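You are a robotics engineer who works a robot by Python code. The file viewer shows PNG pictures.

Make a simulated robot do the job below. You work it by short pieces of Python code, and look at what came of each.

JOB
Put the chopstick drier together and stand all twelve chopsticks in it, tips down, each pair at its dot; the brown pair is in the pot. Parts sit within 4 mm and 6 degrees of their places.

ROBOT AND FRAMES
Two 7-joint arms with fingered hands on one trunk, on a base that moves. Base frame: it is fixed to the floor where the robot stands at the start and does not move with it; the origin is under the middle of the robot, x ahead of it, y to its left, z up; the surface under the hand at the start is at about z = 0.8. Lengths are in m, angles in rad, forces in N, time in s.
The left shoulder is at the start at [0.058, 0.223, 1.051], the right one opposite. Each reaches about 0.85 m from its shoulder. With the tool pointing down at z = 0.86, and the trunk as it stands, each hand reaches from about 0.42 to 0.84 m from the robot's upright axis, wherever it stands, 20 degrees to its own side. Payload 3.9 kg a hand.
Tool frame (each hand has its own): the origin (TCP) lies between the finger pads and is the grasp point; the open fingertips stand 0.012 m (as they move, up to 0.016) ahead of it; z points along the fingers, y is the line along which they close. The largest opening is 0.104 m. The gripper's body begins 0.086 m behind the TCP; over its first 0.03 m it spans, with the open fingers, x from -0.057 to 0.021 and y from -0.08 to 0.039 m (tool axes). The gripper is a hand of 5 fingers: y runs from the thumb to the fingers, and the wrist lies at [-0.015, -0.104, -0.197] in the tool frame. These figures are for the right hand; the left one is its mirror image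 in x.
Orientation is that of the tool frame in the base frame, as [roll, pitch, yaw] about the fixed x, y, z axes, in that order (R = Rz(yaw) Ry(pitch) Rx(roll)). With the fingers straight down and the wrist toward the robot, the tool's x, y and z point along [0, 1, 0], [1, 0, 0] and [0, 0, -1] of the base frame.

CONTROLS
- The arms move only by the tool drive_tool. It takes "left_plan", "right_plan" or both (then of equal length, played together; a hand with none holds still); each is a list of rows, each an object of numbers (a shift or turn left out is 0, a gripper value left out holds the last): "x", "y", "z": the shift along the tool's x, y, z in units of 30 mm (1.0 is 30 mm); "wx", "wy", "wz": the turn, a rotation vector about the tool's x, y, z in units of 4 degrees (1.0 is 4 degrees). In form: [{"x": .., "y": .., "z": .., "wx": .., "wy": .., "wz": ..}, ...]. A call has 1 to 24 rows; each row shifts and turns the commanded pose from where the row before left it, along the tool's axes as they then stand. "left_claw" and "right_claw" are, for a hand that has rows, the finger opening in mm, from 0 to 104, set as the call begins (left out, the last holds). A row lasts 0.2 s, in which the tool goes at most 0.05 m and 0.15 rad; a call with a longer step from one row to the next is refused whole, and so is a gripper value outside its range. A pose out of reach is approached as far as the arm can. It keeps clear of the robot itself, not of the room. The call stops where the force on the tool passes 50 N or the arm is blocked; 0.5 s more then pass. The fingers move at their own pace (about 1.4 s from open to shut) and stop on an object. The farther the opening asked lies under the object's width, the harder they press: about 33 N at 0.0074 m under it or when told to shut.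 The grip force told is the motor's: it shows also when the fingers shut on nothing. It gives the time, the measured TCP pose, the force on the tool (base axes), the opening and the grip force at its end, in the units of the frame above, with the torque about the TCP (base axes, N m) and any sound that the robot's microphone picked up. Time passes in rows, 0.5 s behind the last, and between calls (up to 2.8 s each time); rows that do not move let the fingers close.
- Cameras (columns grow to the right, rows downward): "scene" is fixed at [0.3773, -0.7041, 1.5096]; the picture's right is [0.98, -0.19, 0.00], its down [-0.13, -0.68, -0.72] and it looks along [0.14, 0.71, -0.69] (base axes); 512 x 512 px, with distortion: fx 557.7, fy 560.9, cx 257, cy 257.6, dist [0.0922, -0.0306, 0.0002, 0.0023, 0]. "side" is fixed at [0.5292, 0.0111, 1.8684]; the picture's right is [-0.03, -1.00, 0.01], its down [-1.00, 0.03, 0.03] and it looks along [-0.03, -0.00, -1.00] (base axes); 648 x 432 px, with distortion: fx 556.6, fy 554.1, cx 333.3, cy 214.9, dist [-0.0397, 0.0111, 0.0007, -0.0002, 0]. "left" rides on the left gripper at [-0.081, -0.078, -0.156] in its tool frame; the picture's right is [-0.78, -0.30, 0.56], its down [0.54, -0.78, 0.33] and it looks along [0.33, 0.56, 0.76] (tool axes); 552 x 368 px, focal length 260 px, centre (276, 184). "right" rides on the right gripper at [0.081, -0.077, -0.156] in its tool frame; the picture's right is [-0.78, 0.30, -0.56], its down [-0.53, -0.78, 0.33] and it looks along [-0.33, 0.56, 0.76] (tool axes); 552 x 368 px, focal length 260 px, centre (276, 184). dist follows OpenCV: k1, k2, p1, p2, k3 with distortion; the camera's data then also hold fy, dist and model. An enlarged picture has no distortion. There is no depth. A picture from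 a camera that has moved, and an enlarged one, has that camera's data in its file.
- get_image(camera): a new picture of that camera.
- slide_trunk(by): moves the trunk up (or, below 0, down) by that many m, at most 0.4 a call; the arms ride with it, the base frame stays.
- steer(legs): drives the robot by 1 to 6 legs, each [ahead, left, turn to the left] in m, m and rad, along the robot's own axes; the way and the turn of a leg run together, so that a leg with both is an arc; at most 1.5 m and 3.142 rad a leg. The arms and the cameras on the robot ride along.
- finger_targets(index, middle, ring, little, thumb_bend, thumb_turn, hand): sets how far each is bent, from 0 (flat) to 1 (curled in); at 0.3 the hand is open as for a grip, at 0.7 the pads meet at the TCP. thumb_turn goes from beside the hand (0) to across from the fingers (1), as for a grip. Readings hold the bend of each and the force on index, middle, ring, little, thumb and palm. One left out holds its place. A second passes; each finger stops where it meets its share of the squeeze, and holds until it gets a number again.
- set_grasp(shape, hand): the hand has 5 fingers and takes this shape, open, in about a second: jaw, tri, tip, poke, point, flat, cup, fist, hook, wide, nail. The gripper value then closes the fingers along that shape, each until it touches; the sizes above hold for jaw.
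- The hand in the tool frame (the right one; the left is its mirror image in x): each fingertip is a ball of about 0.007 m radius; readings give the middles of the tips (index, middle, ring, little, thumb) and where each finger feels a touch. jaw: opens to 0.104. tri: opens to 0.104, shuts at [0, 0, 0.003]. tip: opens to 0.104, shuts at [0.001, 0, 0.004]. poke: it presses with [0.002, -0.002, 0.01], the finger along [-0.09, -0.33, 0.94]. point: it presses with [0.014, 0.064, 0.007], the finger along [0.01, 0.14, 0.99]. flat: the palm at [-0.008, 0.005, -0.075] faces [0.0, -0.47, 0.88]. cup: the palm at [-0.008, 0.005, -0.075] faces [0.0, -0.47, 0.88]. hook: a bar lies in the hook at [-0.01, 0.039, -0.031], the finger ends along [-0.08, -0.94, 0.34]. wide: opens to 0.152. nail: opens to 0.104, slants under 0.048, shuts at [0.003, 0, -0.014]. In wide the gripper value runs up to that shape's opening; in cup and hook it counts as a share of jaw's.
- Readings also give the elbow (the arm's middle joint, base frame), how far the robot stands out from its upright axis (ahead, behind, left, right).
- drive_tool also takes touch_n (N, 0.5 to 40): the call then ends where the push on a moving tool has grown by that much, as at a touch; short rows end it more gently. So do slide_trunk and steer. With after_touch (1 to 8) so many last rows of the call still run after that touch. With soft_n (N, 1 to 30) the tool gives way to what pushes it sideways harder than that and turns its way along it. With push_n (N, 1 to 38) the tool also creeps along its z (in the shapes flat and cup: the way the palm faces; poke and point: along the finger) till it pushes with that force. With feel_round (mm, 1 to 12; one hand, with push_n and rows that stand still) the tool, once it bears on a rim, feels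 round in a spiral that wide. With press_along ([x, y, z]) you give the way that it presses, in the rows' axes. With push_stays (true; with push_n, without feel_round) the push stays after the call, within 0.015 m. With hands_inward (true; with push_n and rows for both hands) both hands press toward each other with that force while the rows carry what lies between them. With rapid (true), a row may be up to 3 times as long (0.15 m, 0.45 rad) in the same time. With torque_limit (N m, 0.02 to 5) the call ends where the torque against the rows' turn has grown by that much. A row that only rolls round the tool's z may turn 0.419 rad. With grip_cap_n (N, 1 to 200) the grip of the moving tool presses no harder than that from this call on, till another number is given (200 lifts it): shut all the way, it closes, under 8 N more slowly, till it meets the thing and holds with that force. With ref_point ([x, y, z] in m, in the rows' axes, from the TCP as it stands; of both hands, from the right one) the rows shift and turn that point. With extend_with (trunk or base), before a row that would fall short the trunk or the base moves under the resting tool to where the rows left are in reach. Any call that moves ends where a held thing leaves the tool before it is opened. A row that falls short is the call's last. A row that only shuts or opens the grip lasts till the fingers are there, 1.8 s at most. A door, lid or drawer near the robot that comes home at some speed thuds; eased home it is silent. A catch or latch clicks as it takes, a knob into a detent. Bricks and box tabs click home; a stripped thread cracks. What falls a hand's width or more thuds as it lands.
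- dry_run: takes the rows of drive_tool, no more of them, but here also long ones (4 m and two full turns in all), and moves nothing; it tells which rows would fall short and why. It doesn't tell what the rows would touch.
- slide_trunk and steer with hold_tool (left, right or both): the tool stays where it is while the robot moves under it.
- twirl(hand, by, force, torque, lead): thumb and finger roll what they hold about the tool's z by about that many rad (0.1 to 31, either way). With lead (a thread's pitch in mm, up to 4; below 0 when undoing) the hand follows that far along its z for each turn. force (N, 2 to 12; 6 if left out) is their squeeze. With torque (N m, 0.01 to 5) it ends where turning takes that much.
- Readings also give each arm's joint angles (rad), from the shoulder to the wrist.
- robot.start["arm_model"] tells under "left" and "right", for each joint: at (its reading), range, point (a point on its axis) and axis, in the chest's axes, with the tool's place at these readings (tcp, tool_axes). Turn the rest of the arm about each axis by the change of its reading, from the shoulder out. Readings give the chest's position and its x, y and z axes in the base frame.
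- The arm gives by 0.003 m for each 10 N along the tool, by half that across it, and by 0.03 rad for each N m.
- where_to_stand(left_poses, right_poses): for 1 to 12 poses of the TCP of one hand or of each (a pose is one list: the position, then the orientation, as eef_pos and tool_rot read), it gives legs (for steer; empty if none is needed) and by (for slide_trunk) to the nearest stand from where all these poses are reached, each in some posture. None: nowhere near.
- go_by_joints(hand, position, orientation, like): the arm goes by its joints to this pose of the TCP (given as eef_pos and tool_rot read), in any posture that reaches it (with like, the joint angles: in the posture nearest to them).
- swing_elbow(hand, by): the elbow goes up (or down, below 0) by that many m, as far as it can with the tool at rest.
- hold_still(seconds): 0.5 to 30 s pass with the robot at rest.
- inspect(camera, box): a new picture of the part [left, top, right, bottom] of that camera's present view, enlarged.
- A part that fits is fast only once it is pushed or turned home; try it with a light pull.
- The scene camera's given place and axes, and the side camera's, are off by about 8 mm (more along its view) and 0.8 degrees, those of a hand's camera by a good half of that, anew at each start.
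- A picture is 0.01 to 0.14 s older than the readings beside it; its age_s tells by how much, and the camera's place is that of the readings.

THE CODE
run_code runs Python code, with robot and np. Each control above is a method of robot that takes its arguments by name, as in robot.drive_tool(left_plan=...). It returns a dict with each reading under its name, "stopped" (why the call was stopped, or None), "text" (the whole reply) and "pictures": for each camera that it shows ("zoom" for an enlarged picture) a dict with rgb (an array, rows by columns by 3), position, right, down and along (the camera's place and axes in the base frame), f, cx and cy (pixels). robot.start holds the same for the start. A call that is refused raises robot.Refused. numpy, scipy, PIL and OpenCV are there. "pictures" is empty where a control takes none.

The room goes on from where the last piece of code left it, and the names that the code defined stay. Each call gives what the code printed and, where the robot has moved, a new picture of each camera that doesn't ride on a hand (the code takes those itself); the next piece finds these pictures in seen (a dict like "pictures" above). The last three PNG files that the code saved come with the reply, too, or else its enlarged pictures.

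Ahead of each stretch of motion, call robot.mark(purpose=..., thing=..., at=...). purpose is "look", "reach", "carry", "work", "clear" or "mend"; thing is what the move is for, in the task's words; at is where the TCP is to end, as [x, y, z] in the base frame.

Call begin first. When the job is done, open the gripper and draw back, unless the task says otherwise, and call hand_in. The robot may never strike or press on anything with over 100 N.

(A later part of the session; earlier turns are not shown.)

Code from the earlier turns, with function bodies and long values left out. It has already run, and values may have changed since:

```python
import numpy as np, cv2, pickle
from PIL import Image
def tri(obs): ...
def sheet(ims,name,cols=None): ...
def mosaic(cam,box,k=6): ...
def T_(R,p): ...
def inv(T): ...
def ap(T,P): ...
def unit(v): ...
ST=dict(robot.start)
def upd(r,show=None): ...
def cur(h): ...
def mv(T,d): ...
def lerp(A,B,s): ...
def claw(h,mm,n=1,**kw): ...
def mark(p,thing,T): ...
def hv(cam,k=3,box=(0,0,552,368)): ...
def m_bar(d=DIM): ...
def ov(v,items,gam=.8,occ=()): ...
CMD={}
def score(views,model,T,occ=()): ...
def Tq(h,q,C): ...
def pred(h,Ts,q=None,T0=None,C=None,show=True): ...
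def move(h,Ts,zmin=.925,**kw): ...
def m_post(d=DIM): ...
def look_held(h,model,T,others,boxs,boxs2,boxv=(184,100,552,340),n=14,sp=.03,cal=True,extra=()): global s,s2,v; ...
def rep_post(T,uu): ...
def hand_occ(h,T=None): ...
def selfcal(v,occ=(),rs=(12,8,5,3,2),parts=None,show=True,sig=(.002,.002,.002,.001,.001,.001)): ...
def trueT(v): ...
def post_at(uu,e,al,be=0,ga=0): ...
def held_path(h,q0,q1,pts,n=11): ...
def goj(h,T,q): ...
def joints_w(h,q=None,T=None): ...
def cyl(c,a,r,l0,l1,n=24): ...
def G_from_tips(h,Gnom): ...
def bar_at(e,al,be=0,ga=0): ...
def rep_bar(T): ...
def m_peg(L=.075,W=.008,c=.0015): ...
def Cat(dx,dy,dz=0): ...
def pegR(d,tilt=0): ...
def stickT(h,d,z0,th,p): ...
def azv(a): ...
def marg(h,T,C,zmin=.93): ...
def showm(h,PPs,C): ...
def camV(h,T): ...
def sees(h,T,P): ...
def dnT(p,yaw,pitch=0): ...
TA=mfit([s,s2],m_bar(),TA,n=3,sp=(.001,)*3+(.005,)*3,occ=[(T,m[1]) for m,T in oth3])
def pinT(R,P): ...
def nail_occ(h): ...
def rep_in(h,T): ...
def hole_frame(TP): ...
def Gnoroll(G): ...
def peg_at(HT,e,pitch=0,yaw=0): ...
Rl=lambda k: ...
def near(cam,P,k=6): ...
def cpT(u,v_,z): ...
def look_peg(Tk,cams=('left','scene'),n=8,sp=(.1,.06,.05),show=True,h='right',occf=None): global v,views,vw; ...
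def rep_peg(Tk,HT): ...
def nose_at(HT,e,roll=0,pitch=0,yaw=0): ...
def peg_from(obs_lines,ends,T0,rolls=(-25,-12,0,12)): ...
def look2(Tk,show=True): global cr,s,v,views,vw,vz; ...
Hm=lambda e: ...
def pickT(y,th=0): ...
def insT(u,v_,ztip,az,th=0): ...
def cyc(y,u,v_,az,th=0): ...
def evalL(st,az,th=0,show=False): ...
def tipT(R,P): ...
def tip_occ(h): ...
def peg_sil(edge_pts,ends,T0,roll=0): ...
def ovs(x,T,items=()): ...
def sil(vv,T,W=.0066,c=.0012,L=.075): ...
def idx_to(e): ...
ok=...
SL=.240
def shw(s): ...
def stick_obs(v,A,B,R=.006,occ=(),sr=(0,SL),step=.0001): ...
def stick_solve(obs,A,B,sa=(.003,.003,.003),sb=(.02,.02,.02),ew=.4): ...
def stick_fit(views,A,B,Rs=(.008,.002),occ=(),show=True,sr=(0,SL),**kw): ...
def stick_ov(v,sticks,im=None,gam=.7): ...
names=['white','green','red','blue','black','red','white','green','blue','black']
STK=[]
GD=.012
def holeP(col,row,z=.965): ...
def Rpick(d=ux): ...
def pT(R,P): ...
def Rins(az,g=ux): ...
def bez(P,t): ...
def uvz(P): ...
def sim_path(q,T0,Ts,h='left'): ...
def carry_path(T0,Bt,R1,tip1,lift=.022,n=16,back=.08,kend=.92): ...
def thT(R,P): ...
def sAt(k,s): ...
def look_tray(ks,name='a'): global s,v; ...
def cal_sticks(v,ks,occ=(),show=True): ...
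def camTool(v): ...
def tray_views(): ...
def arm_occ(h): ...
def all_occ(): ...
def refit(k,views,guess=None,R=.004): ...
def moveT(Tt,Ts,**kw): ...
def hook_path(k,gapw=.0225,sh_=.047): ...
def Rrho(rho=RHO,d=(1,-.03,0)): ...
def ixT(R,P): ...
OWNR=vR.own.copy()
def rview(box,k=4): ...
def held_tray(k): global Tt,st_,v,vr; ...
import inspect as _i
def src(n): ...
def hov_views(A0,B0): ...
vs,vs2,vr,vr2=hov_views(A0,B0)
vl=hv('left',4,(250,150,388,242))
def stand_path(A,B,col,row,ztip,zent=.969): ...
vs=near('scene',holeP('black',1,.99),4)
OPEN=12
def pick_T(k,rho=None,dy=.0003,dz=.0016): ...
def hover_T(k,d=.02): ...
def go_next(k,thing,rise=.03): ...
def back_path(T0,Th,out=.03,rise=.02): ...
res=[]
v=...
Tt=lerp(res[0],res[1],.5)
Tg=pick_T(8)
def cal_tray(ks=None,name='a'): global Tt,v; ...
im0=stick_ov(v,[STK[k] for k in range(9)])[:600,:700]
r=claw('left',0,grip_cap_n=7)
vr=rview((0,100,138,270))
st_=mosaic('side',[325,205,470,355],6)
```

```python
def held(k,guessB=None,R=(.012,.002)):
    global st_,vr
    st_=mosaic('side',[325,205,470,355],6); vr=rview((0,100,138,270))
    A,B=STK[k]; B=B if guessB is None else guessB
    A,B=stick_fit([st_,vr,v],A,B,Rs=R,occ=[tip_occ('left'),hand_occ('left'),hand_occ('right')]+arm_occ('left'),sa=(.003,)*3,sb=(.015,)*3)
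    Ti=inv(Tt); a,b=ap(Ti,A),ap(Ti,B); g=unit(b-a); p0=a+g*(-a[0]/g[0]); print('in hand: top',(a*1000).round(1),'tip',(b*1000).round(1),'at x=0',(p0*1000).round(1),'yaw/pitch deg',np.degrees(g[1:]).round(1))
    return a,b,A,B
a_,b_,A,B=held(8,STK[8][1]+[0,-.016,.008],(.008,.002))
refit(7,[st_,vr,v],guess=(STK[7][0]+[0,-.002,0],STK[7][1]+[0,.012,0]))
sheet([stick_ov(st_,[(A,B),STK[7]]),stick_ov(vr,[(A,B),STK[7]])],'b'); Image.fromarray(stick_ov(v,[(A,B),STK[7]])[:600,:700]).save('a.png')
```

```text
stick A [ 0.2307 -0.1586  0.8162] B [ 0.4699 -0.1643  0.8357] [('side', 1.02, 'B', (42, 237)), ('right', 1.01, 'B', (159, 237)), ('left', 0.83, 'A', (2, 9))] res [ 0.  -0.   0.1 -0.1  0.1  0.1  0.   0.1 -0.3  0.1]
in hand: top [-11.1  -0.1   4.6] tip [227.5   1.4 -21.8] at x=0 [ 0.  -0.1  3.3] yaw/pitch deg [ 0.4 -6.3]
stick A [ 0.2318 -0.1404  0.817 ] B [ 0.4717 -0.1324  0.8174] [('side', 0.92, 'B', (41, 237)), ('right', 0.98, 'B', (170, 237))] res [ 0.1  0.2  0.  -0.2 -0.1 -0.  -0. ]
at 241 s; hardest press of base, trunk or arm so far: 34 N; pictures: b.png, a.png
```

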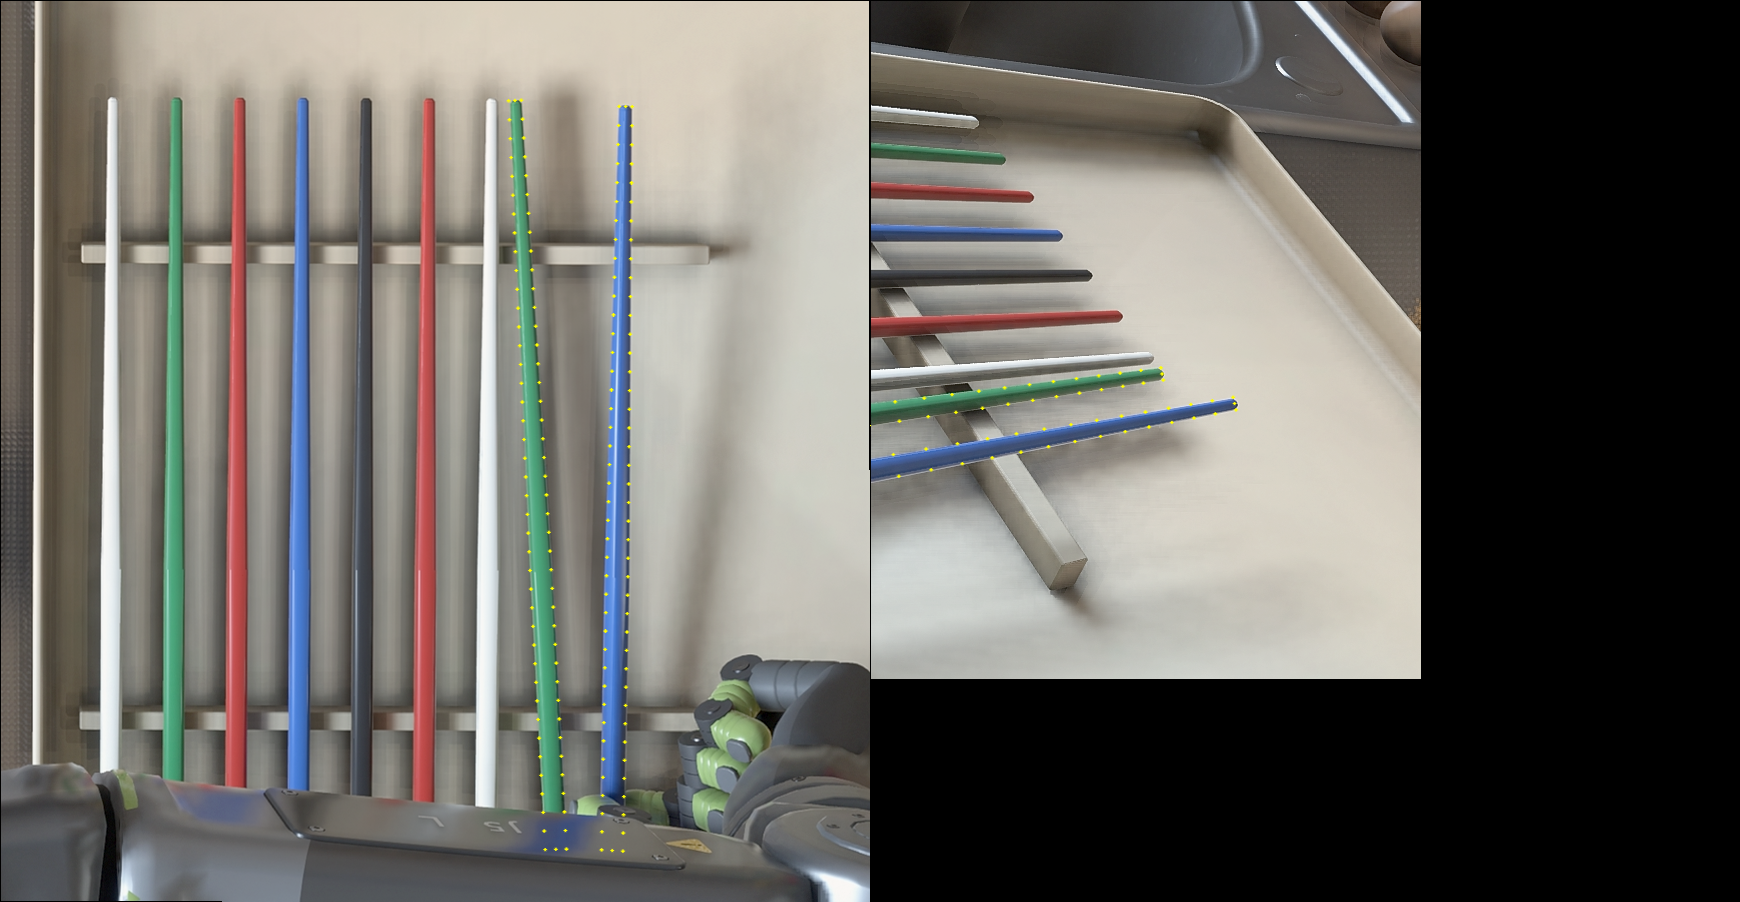

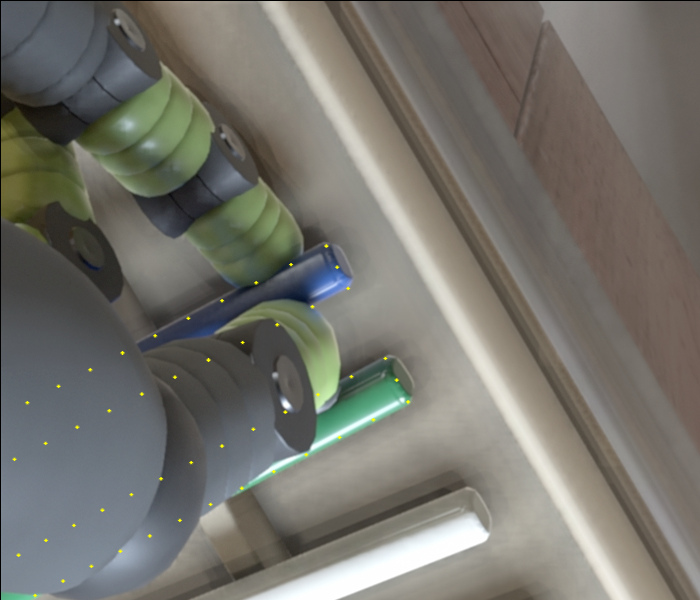

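```python
def plan_carry(col,row,az=-45,show=False,zt=.985,**kw):
    g=unit(b_-a_); R1=Rins(az,g); P=carry_path(cur('left'),b_,R1,holeP(col,row,zt),**kw)
    o=sim_path(np.array(ST['left_joint angles']),cur('left'),P+[T_(R1,holeP(col,row,.826)-R1@b_)]); print('az',az,'margin,elbow,err',o[1:],o[0].round(2))
    if show:
        for T in P: print(T[:3,3].round(3),ap(T,b_).round(3),uvz(ap(T,b_)).round(3))
    return P
def hover_fit(col,row,R=(.008,.002),guess=None):
    global A,B,vs,vs2,vr,vr2,vl
    A0,B0=guess or (ap(cur('left'),a_),ap(cur('left'),b_))
    vs,vs2,vr,vr2=hov_views(A0,B0); vl=hv('left',6,(255,190,347,251))
    selfcal(vr,[],rs=(5,3,2),parts=[(m_bar(),TA)],show=False,sig=(.001,.001,.001,.0007,.0007,.0007)); vr2.own=vr.own.copy()
    A,B=stick_fit([vs,vs2,vr,vr2],A0,B0,Rs=R,occ=[tip_occ('left'),hand_occ('left')],sa=(.003,)*3,sb=(.012,)*3)
    print('tip uvz',(uvz(B)*1000).round(1),'top',(uvz(A)*1000).round(1),'hole',(uvz(holeP(col,row))*1000).round(1),'tip moved',((B-B0)*1000).round(1),'rcal',((vr.own-OWNR)*1000).round(1))
    PB=[(m_bar(),TA)]
    sheet([stick_ov(vs,[(A,B)],ov(vs,PB)),stick_ov(vs2,[(A,B)]),vl.rgb,stick_ov(vr,[(A,B)],ov(vr,PB)),stick_ov(vr2,[(A,B)])],'a',3)
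P=plan_carry('blue',1,-45,True)
o=sim_path(np.array(ST['left_joint angles']),cur('left'),P)
assert o[1]>.15 and o[3]<.002
mark('carry','blue chopstick',P[-1])
r=move('left',P,blend=.02)
hover_fit('blue',1)
```

```text
az -45 margin,elbow,err (np.float64(0.31), np.float64(0.927), np.float64(0.0005)) [ 1.   -0.09 -0.68  1.17 -0.67 -0.63  2.69]
[ 0.245 -0.162  0.844] [ 0.472 -0.165  0.861] [[ 0.142 -0.163  0.861]]
[ 0.248 -0.167  0.865] [ 0.474 -0.136  0.877] [[ 0.116 -0.176  0.877]]
[ 0.258 -0.171  0.891] [ 0.478 -0.108  0.892] [[ 0.09  -0.186  0.892]]
[ 0.275 -0.175  0.92 ] [ 0.484 -0.083  0.906] [[ 0.064 -0.192  0.906]]
[ 0.298 -0.179  0.952] [ 0.492 -0.062  0.92 ] [[ 0.042 -0.195  0.92 ]]
[ 0.327 -0.181  0.986] [ 0.502 -0.046  0.932] [[ 0.023 -0.194  0.932]]
[ 0.359 -0.184  1.021] [ 0.514 -0.035  0.943] [[ 0.008 -0.189  0.943]]
[ 0.395 -0.187  1.056] [ 0.527 -0.032  0.952] [[-0.001 -0.179  0.952]]
[ 0.432 -0.191  1.09 ] [ 0.541 -0.037  0.961] [[-0.004 -0.165  0.961]]
[ 0.47  -0.194  1.122] [ 0.556 -0.048  0.968] [[-0.001 -0.146  0.968]]
[ 0.507 -0.198  1.15 ] [ 0.571 -0.066  0.975] [[ 0.008 -0.124  0.975]]
[ 0.543 -0.2    1.175] [ 0.587 -0.09   0.98 ] [[ 0.021 -0.099  0.98 ]]
[ 0.575 -0.201  1.194] [ 0.603 -0.116  0.983] [[ 0.037 -0.072  0.983]]
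[ 0.604 -0.198  1.207] [ 0.618 -0.143  0.986] [[ 0.053 -0.046  0.986]]
[ 0.628 -0.188  1.214] [ 0.633 -0.166  0.987] [[ 0.066 -0.021  0.987]]
[ 0.646 -0.177  1.215] [ 0.648 -0.18   0.987] [[ 0.071 -0.002  0.987]]
[ 0.659 -0.184  1.214] [ 0.662 -0.186  0.985] [[0.07  0.013 0.985]]
t=246.9 left p=[0.6607, -0.1842, 1.2113] F=[0.2, -0.1, 0.3] M=[-0.01, 0.0, -0.02] open=0.0039 grip=7.0 ff=[6.3, 0.0, 0.1, 0.0, 6.4, 0.1] q=[1.35, -0.02, -0.79, 1.21, -0.26, -0.86, 2.54]
  rows 26 err mm [ 1.3 -0.2 -2.2] deg [ 0.24  0.12 -0.03] meas-cmd [ 1.3 -0.2 -2.2]
  elbow [0.2723, 0.0801, 1.0284] pred dq [ 0.05  0.07 -0.14  0.    0.05 -0.02  0.13]
stick A [ 0.6755 -0.1884  1.2225] B [ 0.6622 -0.183   0.9829] [('scene', 0.73, 'B', (149, 237)), ('scene', 0.58, '', (47, 215)), ('right', 0.05, '', (188, 237)), ('right', 0.13, '', (44, 216))] res [ 0.1 -0.1 -0.  -0.5  0.   1.   0.1  0.1 -0.8 -0. ]
tip uvz [[ 66.9  12.1 982.9]] top [[  65.3   26.3 1222.5]] hole [[ 70.2  13.3 965. ]] tip moved [-0.3  2.6  0.2] rcal [-0.1  0.2  0.   0.   0.7  0.7]
at 247 s; hardest press of base, trunk or arm so far: 34 N; pictures: scene, side, a.png
```

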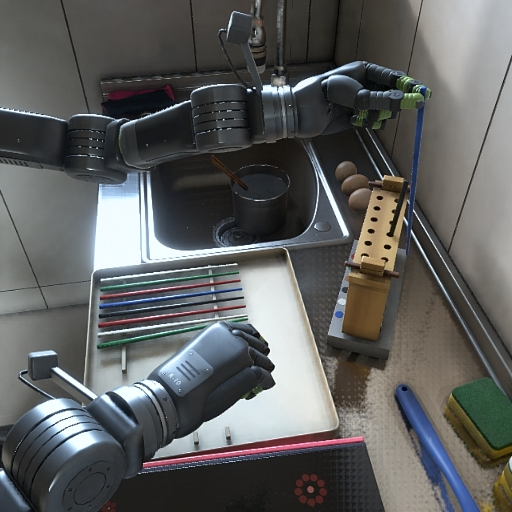

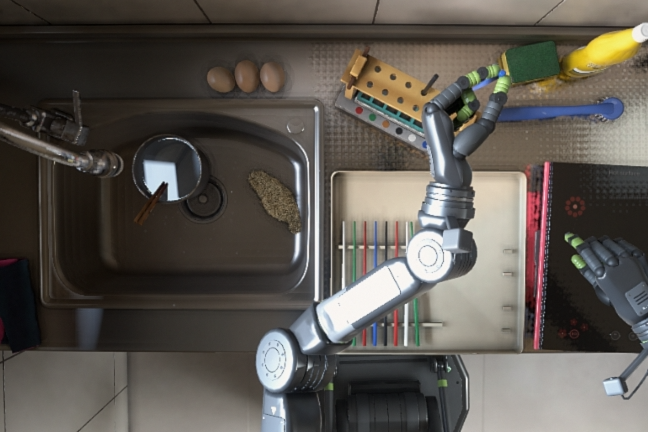

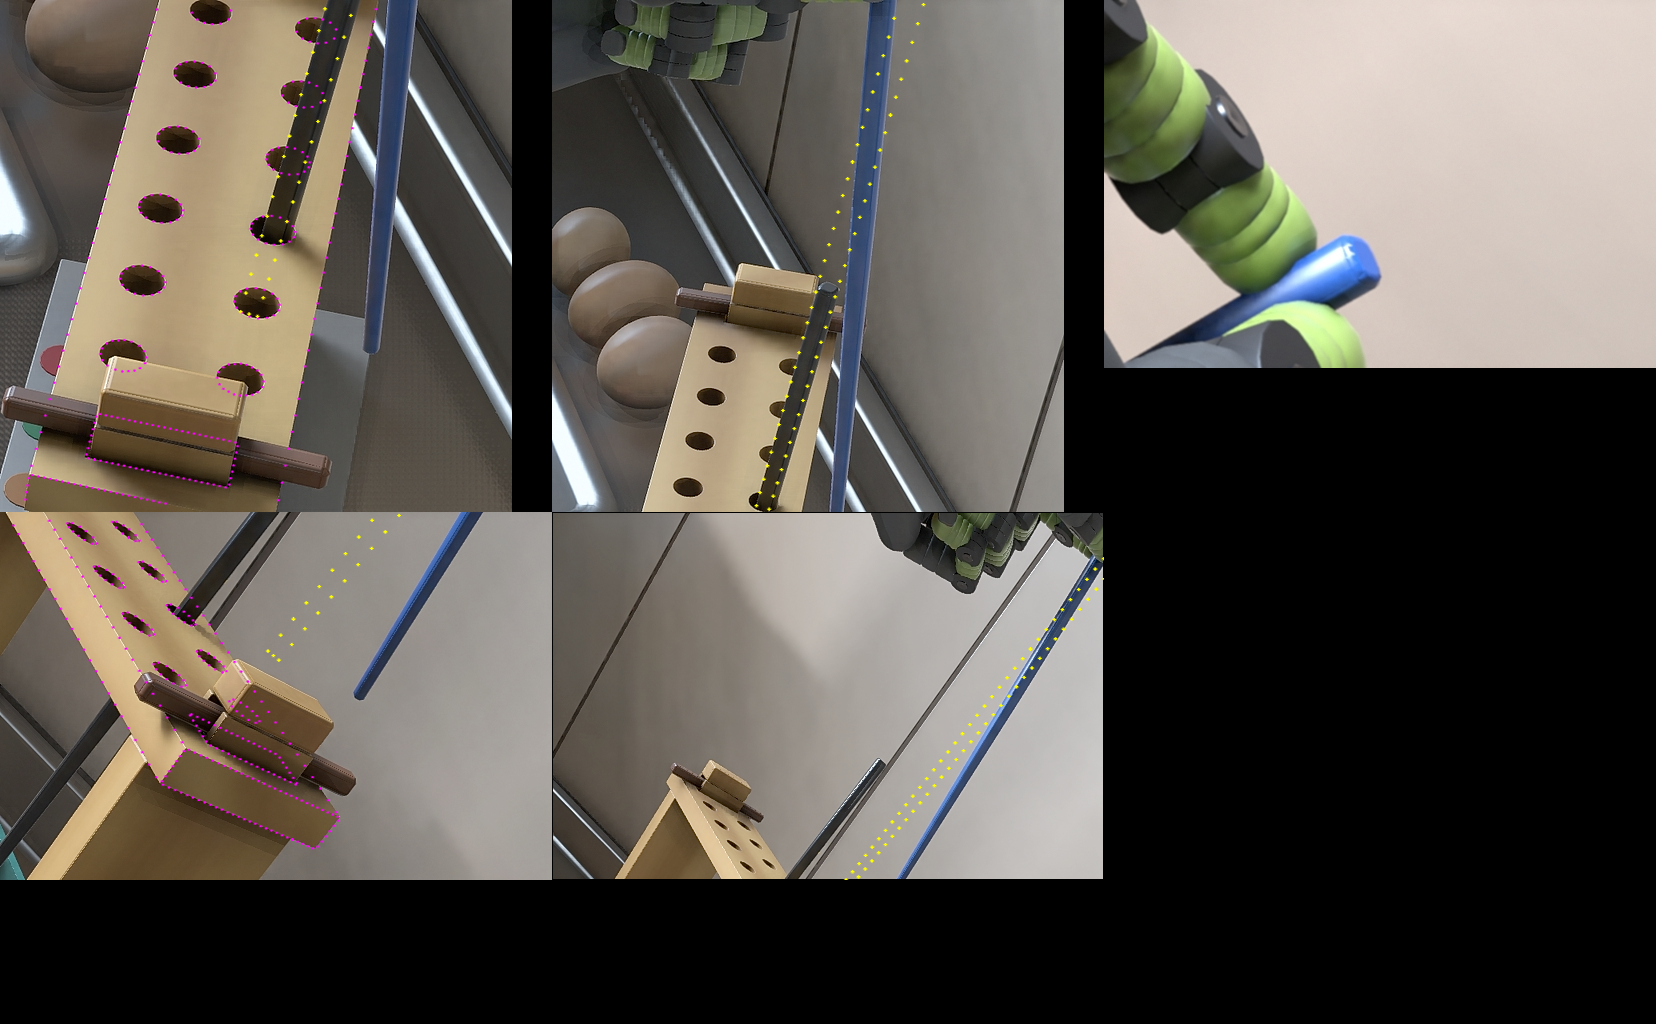

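```python
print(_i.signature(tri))
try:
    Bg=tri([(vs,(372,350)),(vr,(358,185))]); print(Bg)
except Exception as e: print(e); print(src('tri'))
```

```text
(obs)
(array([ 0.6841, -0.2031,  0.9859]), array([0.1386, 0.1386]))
at 247 s; hardest press of base, trunk or arm so far: 34 N; pictures: none, as the robot has not moved
```

```python
B0=Bg[0]; Pp=ap(cur('left'),[0,0,.0035]); A0=B0+unit(Pp-B0)*SL
hover_fit('blue',1,R=(.004,.002),guess=(A0,B0))
Ti=inv(cur('left')); a2,b2=ap(Ti,A),ap(Ti,B); g=unit(b2-a2); print((a2*1000).round(1),(b2*1000).round(1),np.degrees(g[1:]).round(1))
```

```text
stick A [ 0.6634 -0.1856  1.2242] B [ 0.6837 -0.2029  0.9856] [('scene', 1.03, 'B', (152, 237)), ('scene', 0.95, '', (32, 213)), ('right', 1.07, 'B', (189, 237)), ('right', 0.99, '', (20, 203))] res [-0.1 -0.1 -0.1 -0.   0.3 -0.  -0.   0.1  0.  -0.   0. ]
tip uvz [[ 74.1  40.5 985.6]] top [[  68.7   14.4 1224.2]] hole [[ 70.2  13.3 965. ]] tip moved [-0.4  0.3 -0.3] rcal [-0.2  0.1 -0.1  0.   0.7  0.7]
[-12.5   0.8   4.3] [227.5   4.2   5.5] [0.8 0.3]
at 247 s; hardest press of base, trunk or arm so far: 34 N; pictures: a.png
```

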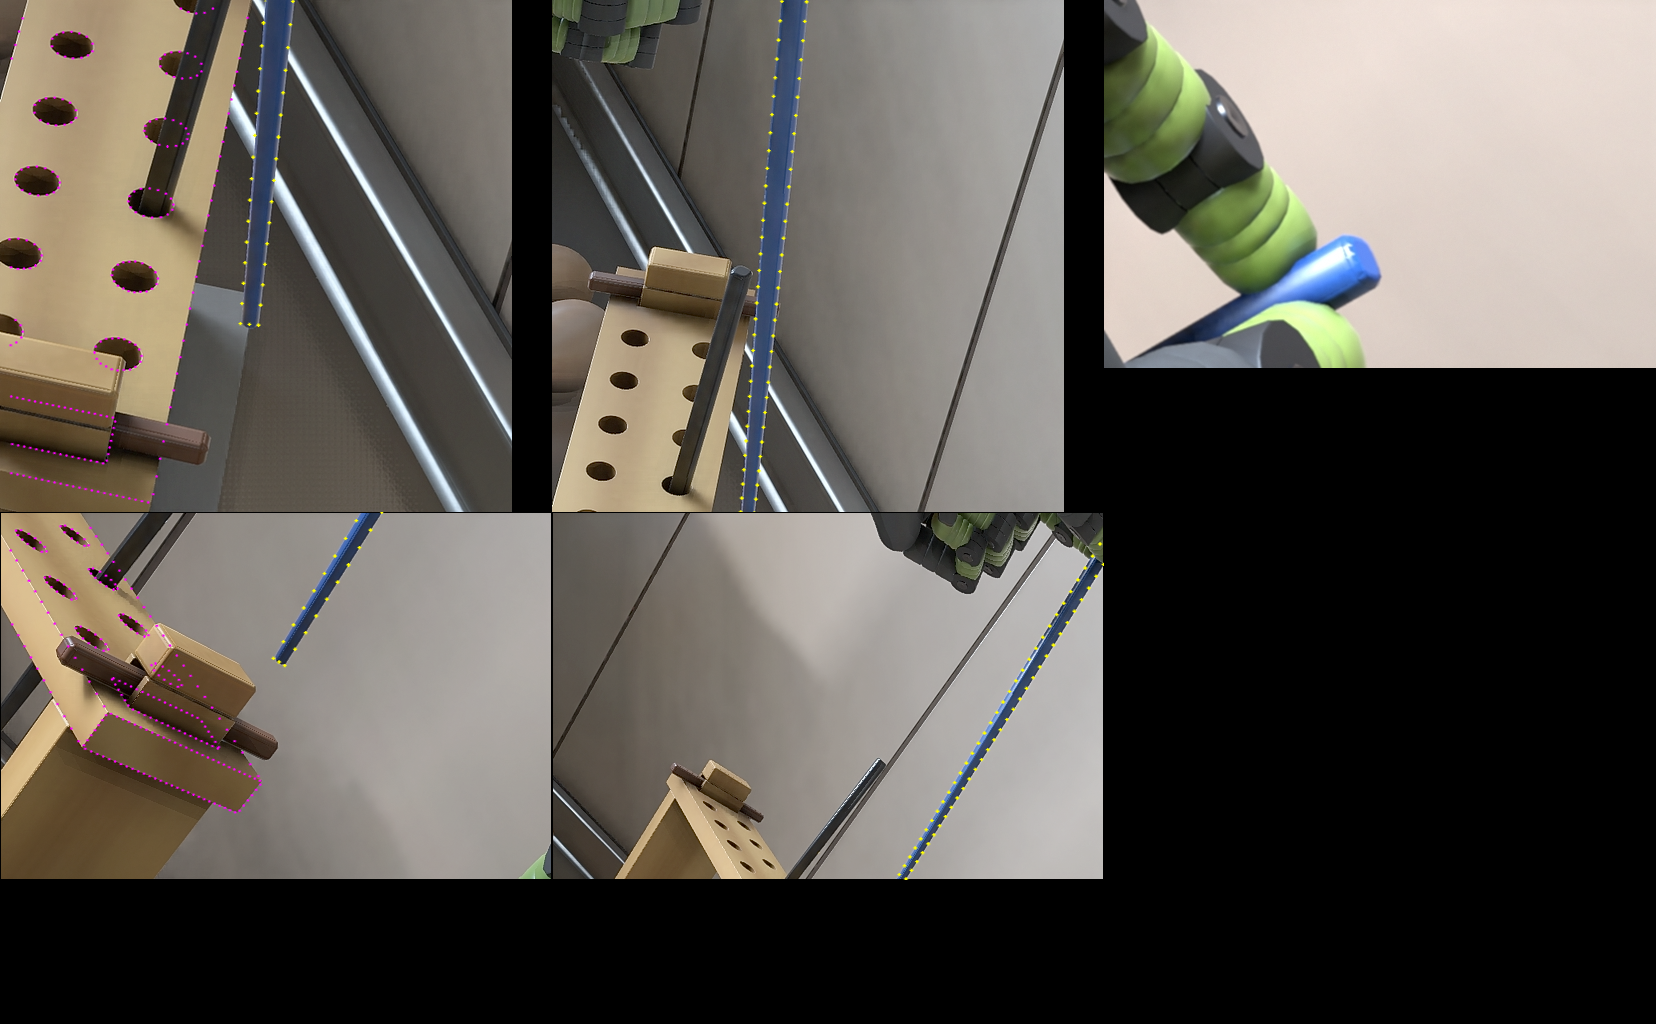

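```python
def insert(col,row,ztip,name=None):
    global a_,b_,r
    Ps=stand_path(A,B,col,row,ztip); Ti=inv(cur('left')); a_,b_=ap(Ti,A),ap(Ti,B)
    o=sim_path(np.array(ST['left_joint angles']),cur('left'),Ps); print(o[1:]); assert o[1]>.1 and o[3]<.002
    mark('carry',col+' chopstick',Ps[-1])
    r=move('left',Ps,ref='meas',blend=.003,v=.012,w=.05,touch_n=3,zmin=.91)
    A1,B1=ap(cur('left'),a_),ap(cur('left'),b_); print((uvz([A1,B1])*1000).round(1).tolist())
    vs=near('scene',holeP(col,row,1.0),4); vr=rview((170,10,354,133),3); vg=rview((150,100,288,192),4)
    sheet([stick_ov(vs,[(A1,B1)]),stick_ov(vr,[(A1,B1)]),stick_ov(vg,[(A1,B1)])],'a')
insert('blue',1,.827)
```

```text
turn deg 6.9 shift mm [-22.   16.4]
(np.float64(0.36), np.float64(0.958), np.float64(0.0005))
t=253.8 left p=[0.6591, -0.1855, 1.0547] F=[-0.2, 0.0, 0.4] M=[0.0, 0.03, 0.0] open=0.0051 grip=7.2 ff=[6.0, 0.0, 0.0, 0.0, 6.0, 0.0] q=[1.12, 0.01, -0.87, 1.22, -0.41, -0.79, 2.63]
  rows 18 err mm [ 0.5 -0.9  0.1] deg [ 0.07 -0.34 -0.06] meas-cmd [ 1.4 -0.4 -2.1]
  elbow [0.2432, 0.0905, 0.9573] pred dq [-0.   -0.01  0.   -0.01 -0.    0.   -0.01]
[[70.9, 15.1, 1067.1], [69.7, 13.8, 827.1]]
at 254 s; hardest press of base, trunk or arm so far: 34 N; pictures: scene, side, a.png
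```

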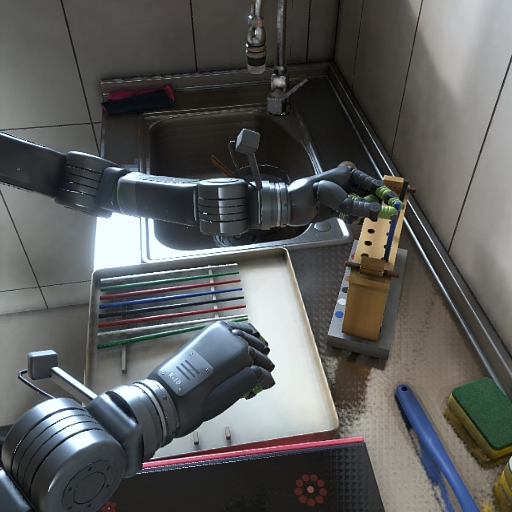

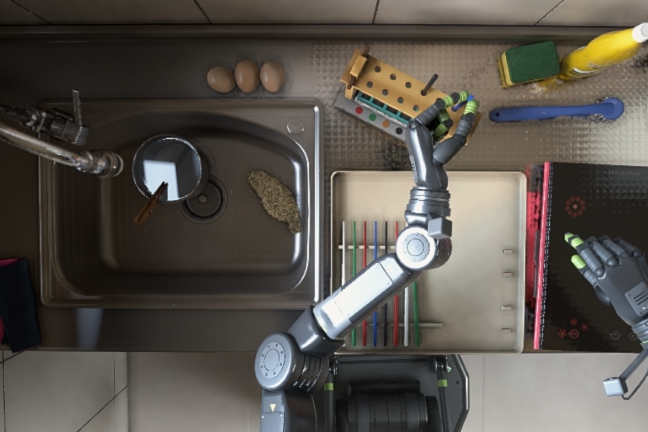

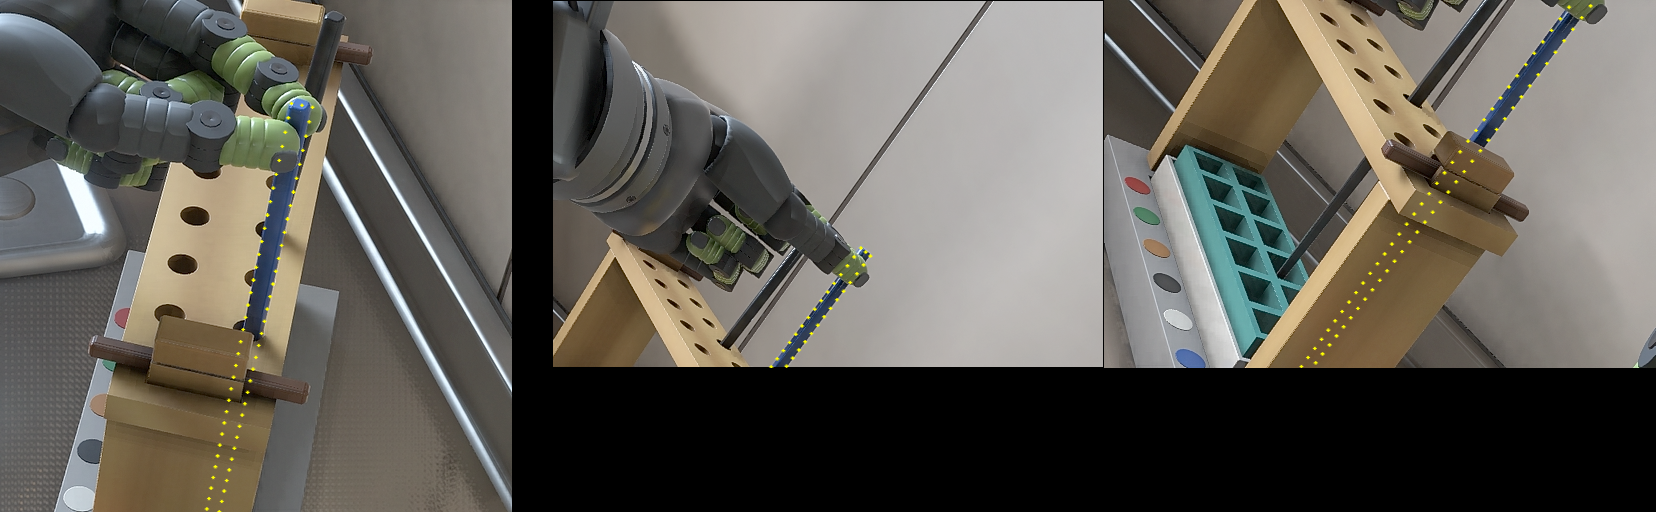

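```python
RHO2=40
def pick_T(k,rho=None,y=.0005,z=.0043):
    R=Rrho(RHO2 if rho is None else rho,STK[k][1]-STK[k][0]); return T_(R,sAt(k,GD)-R@[0,y,z])
def go_next(k,thing,rise=.012,d=.02):
    global r,Tt,res
    Th=mv(hover_T(k,d),[.001,-.001,.003]); P=back_path(cur('left'),Th,rise=rise)
    o=sim_path(np.array(ST['left_joint angles']),cur('left'),P+[pick_T(k)]); print(o[1:]); assert o[1]>.1 and o[2]>.92 and o[3]<.002
    mark('clear',thing,P[0]); claw('left',OPEN)
    mark('reach',names[k]+' chopstick',Th)
    r=move('left',P,blend=.015,zmin=.92)
    look_pick(k)
def look_pick(k):
    global Tt,st_,vr
    res=[cal_tray(list(range(k+1))) for i in range(2)]; Tt=lerp(res[0],res[1],.5)
    print('stick in tool',(ap(inv(Tt),sAt(k,GD))*1000).round(1),np.array(ST['left_fingertips'])[[0,4]]*1000)
    st_=mosaic('side',[325,205,470,355],6); S_=[STK[j] for j in range(k+1)]
    sheet([stick_ov(v,S_)[:800,:850],stick_ov(st_,S_)],'a'); sheet([rview((150,30,334,153),3).rgb,near('scene',holeP('black',1,.98),3).rgb],'b')
go_next(7,'blue chopstick')
```

```text
(np.float64(0.37), np.float64(0.949), np.float64(0.0006))
t=255.4 left p=[0.659, -0.1856, 1.0549] F=[-0.5, 0.4, -1.1] M=[-0.03, -0.01, 0.0] open=0.0112 grip=0.1 ff=[0.0, 0.1, 0.0, 0.0, 0.1, 0.0] q=[1.12, 0.01, -0.87, 1.22, -0.41, -0.79, 2.63]
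t=261.8 left p=[0.2464, -0.1548, 0.8368] F=[-0.1, 0.0, -0.5] M=[0.03, 0.0, 0.01] open=0.0115 grip=0.0 ff=[0.0, 0.0, 0.1, 0.0, 0.0, 0.0] q=[1.88, -0.02, -1.96, 1.76, 1.73, -1.2, 0.16]
  rows 27 err mm [ 1.1  1.5 -2.2] deg [ 0.14  0.   -0.31] meas-cmd [ 1.1  1.5 -2.2]
  elbow [0.2773, 0.0776, 1.1741] pred dq [ 0.03 -0.01 -0.03 -0.    0.02  0.04 -0.02]
cal [ 0.3  0.8  1.   0.3  0.1 -0.6] [0.75, 0.97, 1.06, 0.96, 0.99, 1.07, 0.96] [ 0.6  0.5  0.1 -0.1 -0.1 -0.1 -0.1 -0.1 -0.1  0.  -0.2 -0.   0.3  0.1  0.   0.1  0.1  0.4 -0.1 -0.  -0.1]
true-reading mm [-1.37  0.62 -1.11]
cal [ 0.4  0.6  0.7  0.4  0.2 -0.5] [0.74, 0.96, 1.06, 0.96, 0.99, 1.07, 0.96] [ 0.8  0.8  0.2 -0.  -0.1 -0.  -0.  -0.1 -0.1  0.1 -0.3 -0.1  0.3  0.1 -0.   0.1  0.1  0.4 -0.2 -0.1 -0.1]
true-reading mm [-1.36  0.69 -1.24]
stick in tool [-0.8  1.1 23.3] [[ -1.1  13.3   3.7]
 [  0.1 -14.    3.1]]
at 262 s; hardest press of base, trunk or arm so far: 34 N; pictures: scene, side, a.png, b.png
```

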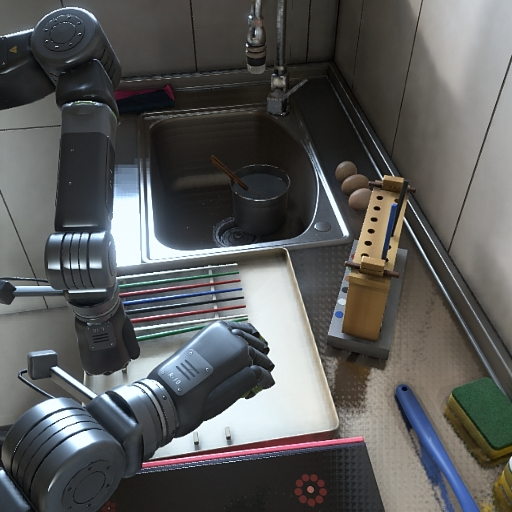

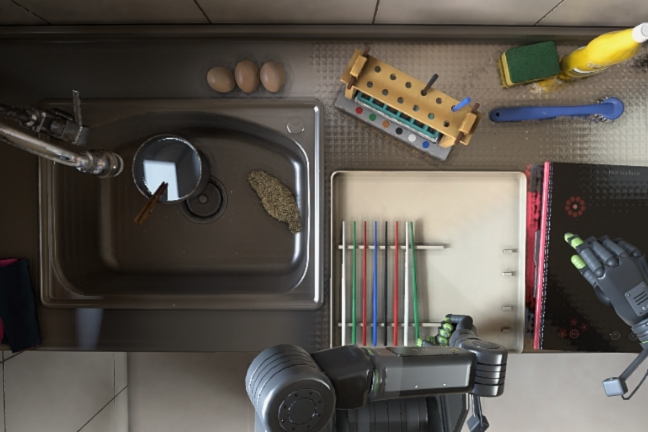

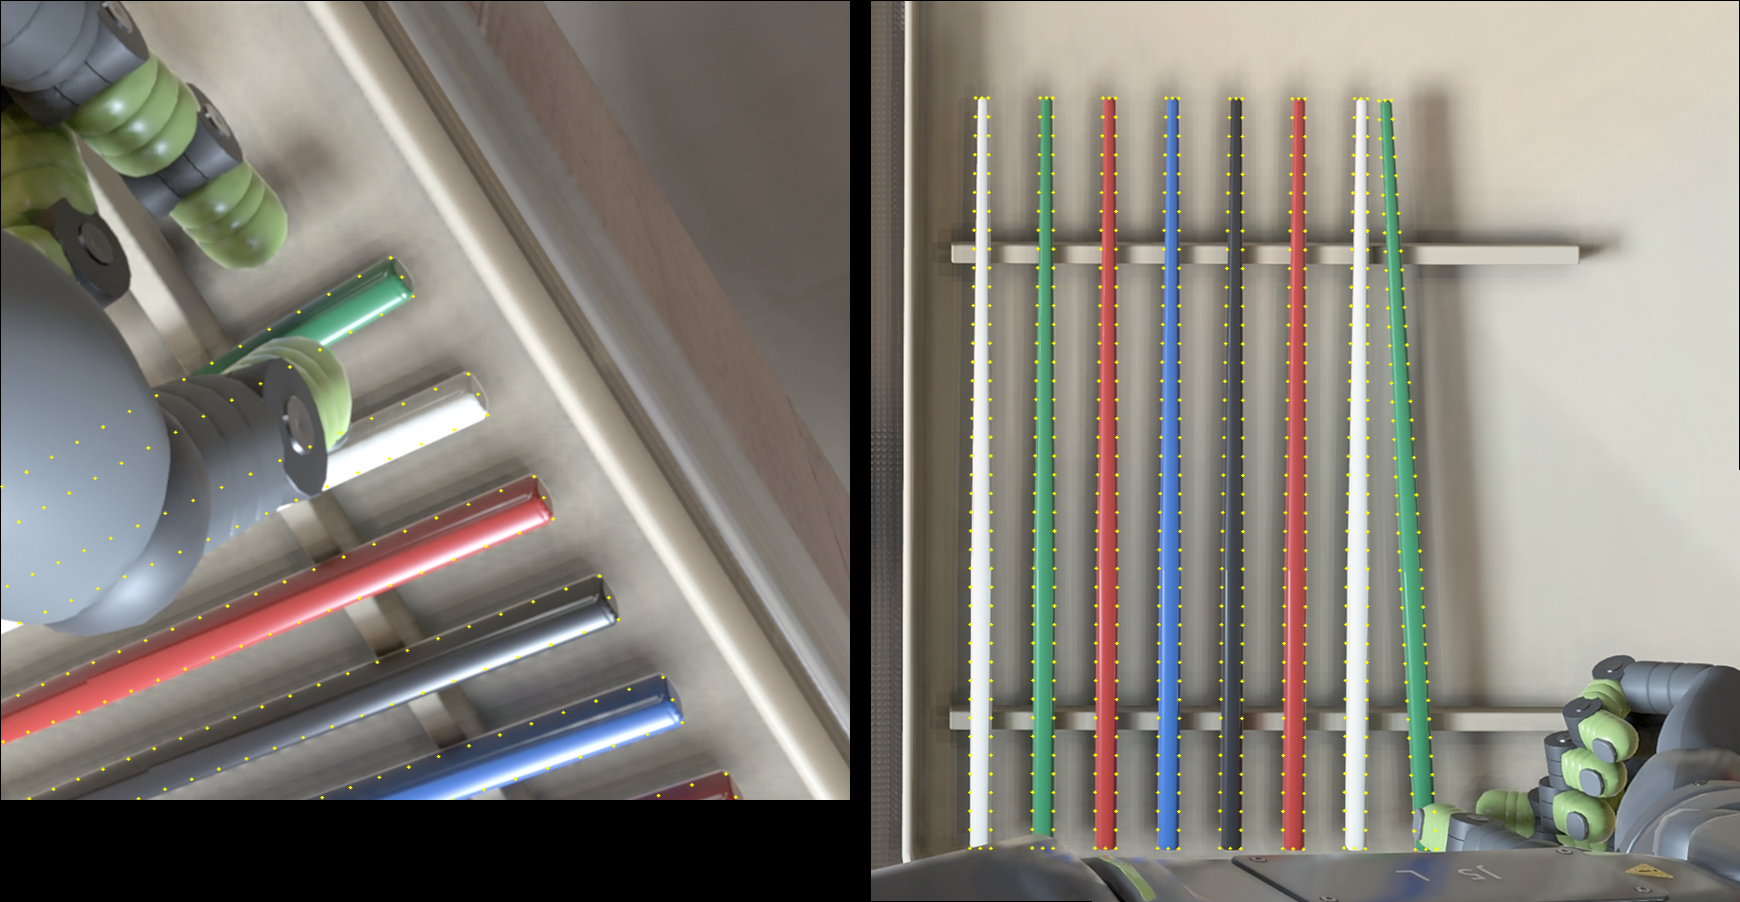

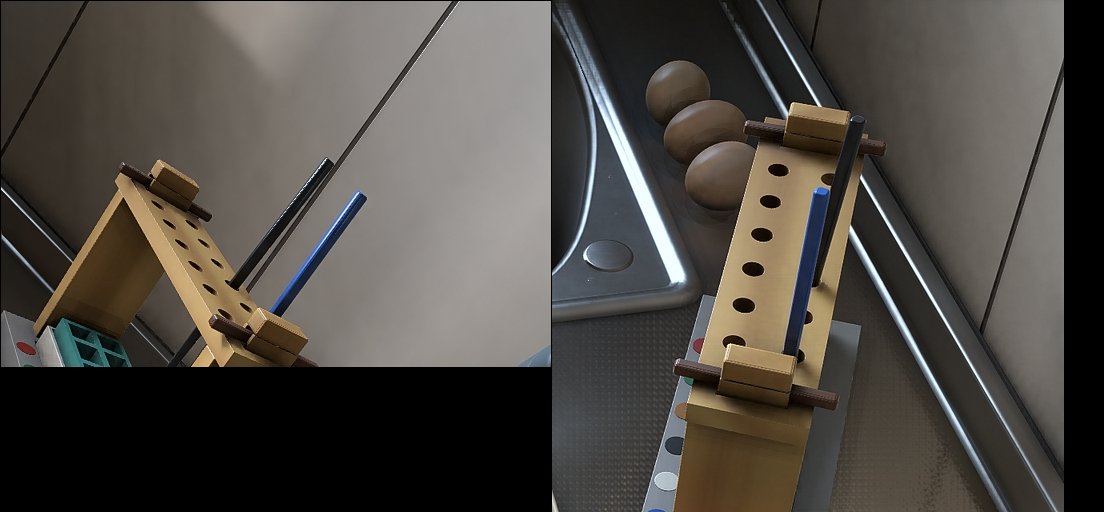

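```python
def approach(k,extra=.0006):
    global r,ok
    Tg=pick_T(k); mark('reach',names[k]+' chopstick',Tg)
    r=moveT(Tt,[Tg@T_(np.eye(3),[0,0,extra])],v=.007)
    cal_tray(list(range(k+1))); p=ap(inv(Tt),sAt(k,GD))*1000
    print('stick in tool',p.round(1),ST['left_fingertips'][0],ST.get('left_touch'))
    ok=abs(p[1]-.5)<1.8 and 2.<p[2]<5.8
    return stick_ov(v,[STK[j] for j in range(k+1)])[:600,:700]
def pinch(k,im0,cap=7):
    global r
    r=claw('left',0,grip_cap_n=cap); print(ST['left_fingertips'][0],ST['left_fingertips'][4],ST.get('left_touch'))
    cal_tray(list(range(k)) or [0])
    sheet([im0,stick_ov(v,[STK[j] for j in range(k+1)])[:600,:700]],'a')
    vr=rview((0,100,138,270)); st_=mosaic('side',[325,205,470,355],6)
    sheet([stick_ov(st_,[STK[j] for j in range(k+1)]),stick_ov(vr,[STK[j] for j in range(k+1)])],'b')
im0=approach(7)
if ok: pinch(7,im0)
else: Image.fromarray(im0).save('a.png')
```

```text
t=263.2 left p=[0.2445, -0.1436, 0.8234] F=[-0.6, -0.6, 0.7] M=[-0.02, 0.02, 0.05] open=0.0115 grip=0.1 ff=[1.0, 0.1, 0.0, 0.0, 0.1, 0.0] q=[1.86, 0.0, -1.99, 1.78, 1.7, -1.17, 0.18]
  rows 6 err mm [-0.8 -1.   2. ] deg [-0.4   0.25  0.42] meas-cmd [ 0.4  0.6 -0.2]
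  elbow [0.2777, 0.0863, 1.1685] pred dq [-0.    0.    0.01 -0.    0.   -0.01  0.  ]
cal [ 0.2  0.7  0.4  0.9 -0.7 -1.2] [0.95, 1.07, 0.96, 1.06, 0.94] [ 0.   0.  -0.   0.   0.  -0.   0.2 -0.3  0.   0.1  0.1  0.4 -0.1 -0.1 -0. ]
true-reading mm [-0.89  0.73 -2.91]
stick in tool [0.3 0.  4.4] [-0.0012, 0.012, 0.0037] [[-0.0045, 0.0139, 0.0121], None, None, None, None]
t=264.4 left p=[0.2448, -0.1434, 0.8232] F=[-0.7, 1.0, 0.2] M=[-0.01, 0.01, -0.02] open=0.0055 grip=5.0 ff=[0.0, 0.0, 0.0, 0.0, 0.0, 0.0] q=[1.86, 0.0, -1.99, 1.78, 1.7, -1.17, 0.18]
[-0.0023, 0.0043, 0.0021] [-0.0013, -0.0053, 0.0013] [[-0.0045, 0.0139, 0.0121], None, None, None, None]
cal [ 0.2  0.8  0.5  1.2 -0.5 -0.7] [0.97, 1.07, 0.96, 1.05] [ 0.1  0.1 -0.  -0.   0.  -0.1  0.  -0.3  0.  -0.   0.   0.3]
true-reading mm [-0.89  1.08 -3.49]
at 265 s; hardest press of base, trunk or arm so far: 34 N; pictures: scene, side, a.png, b.png
```

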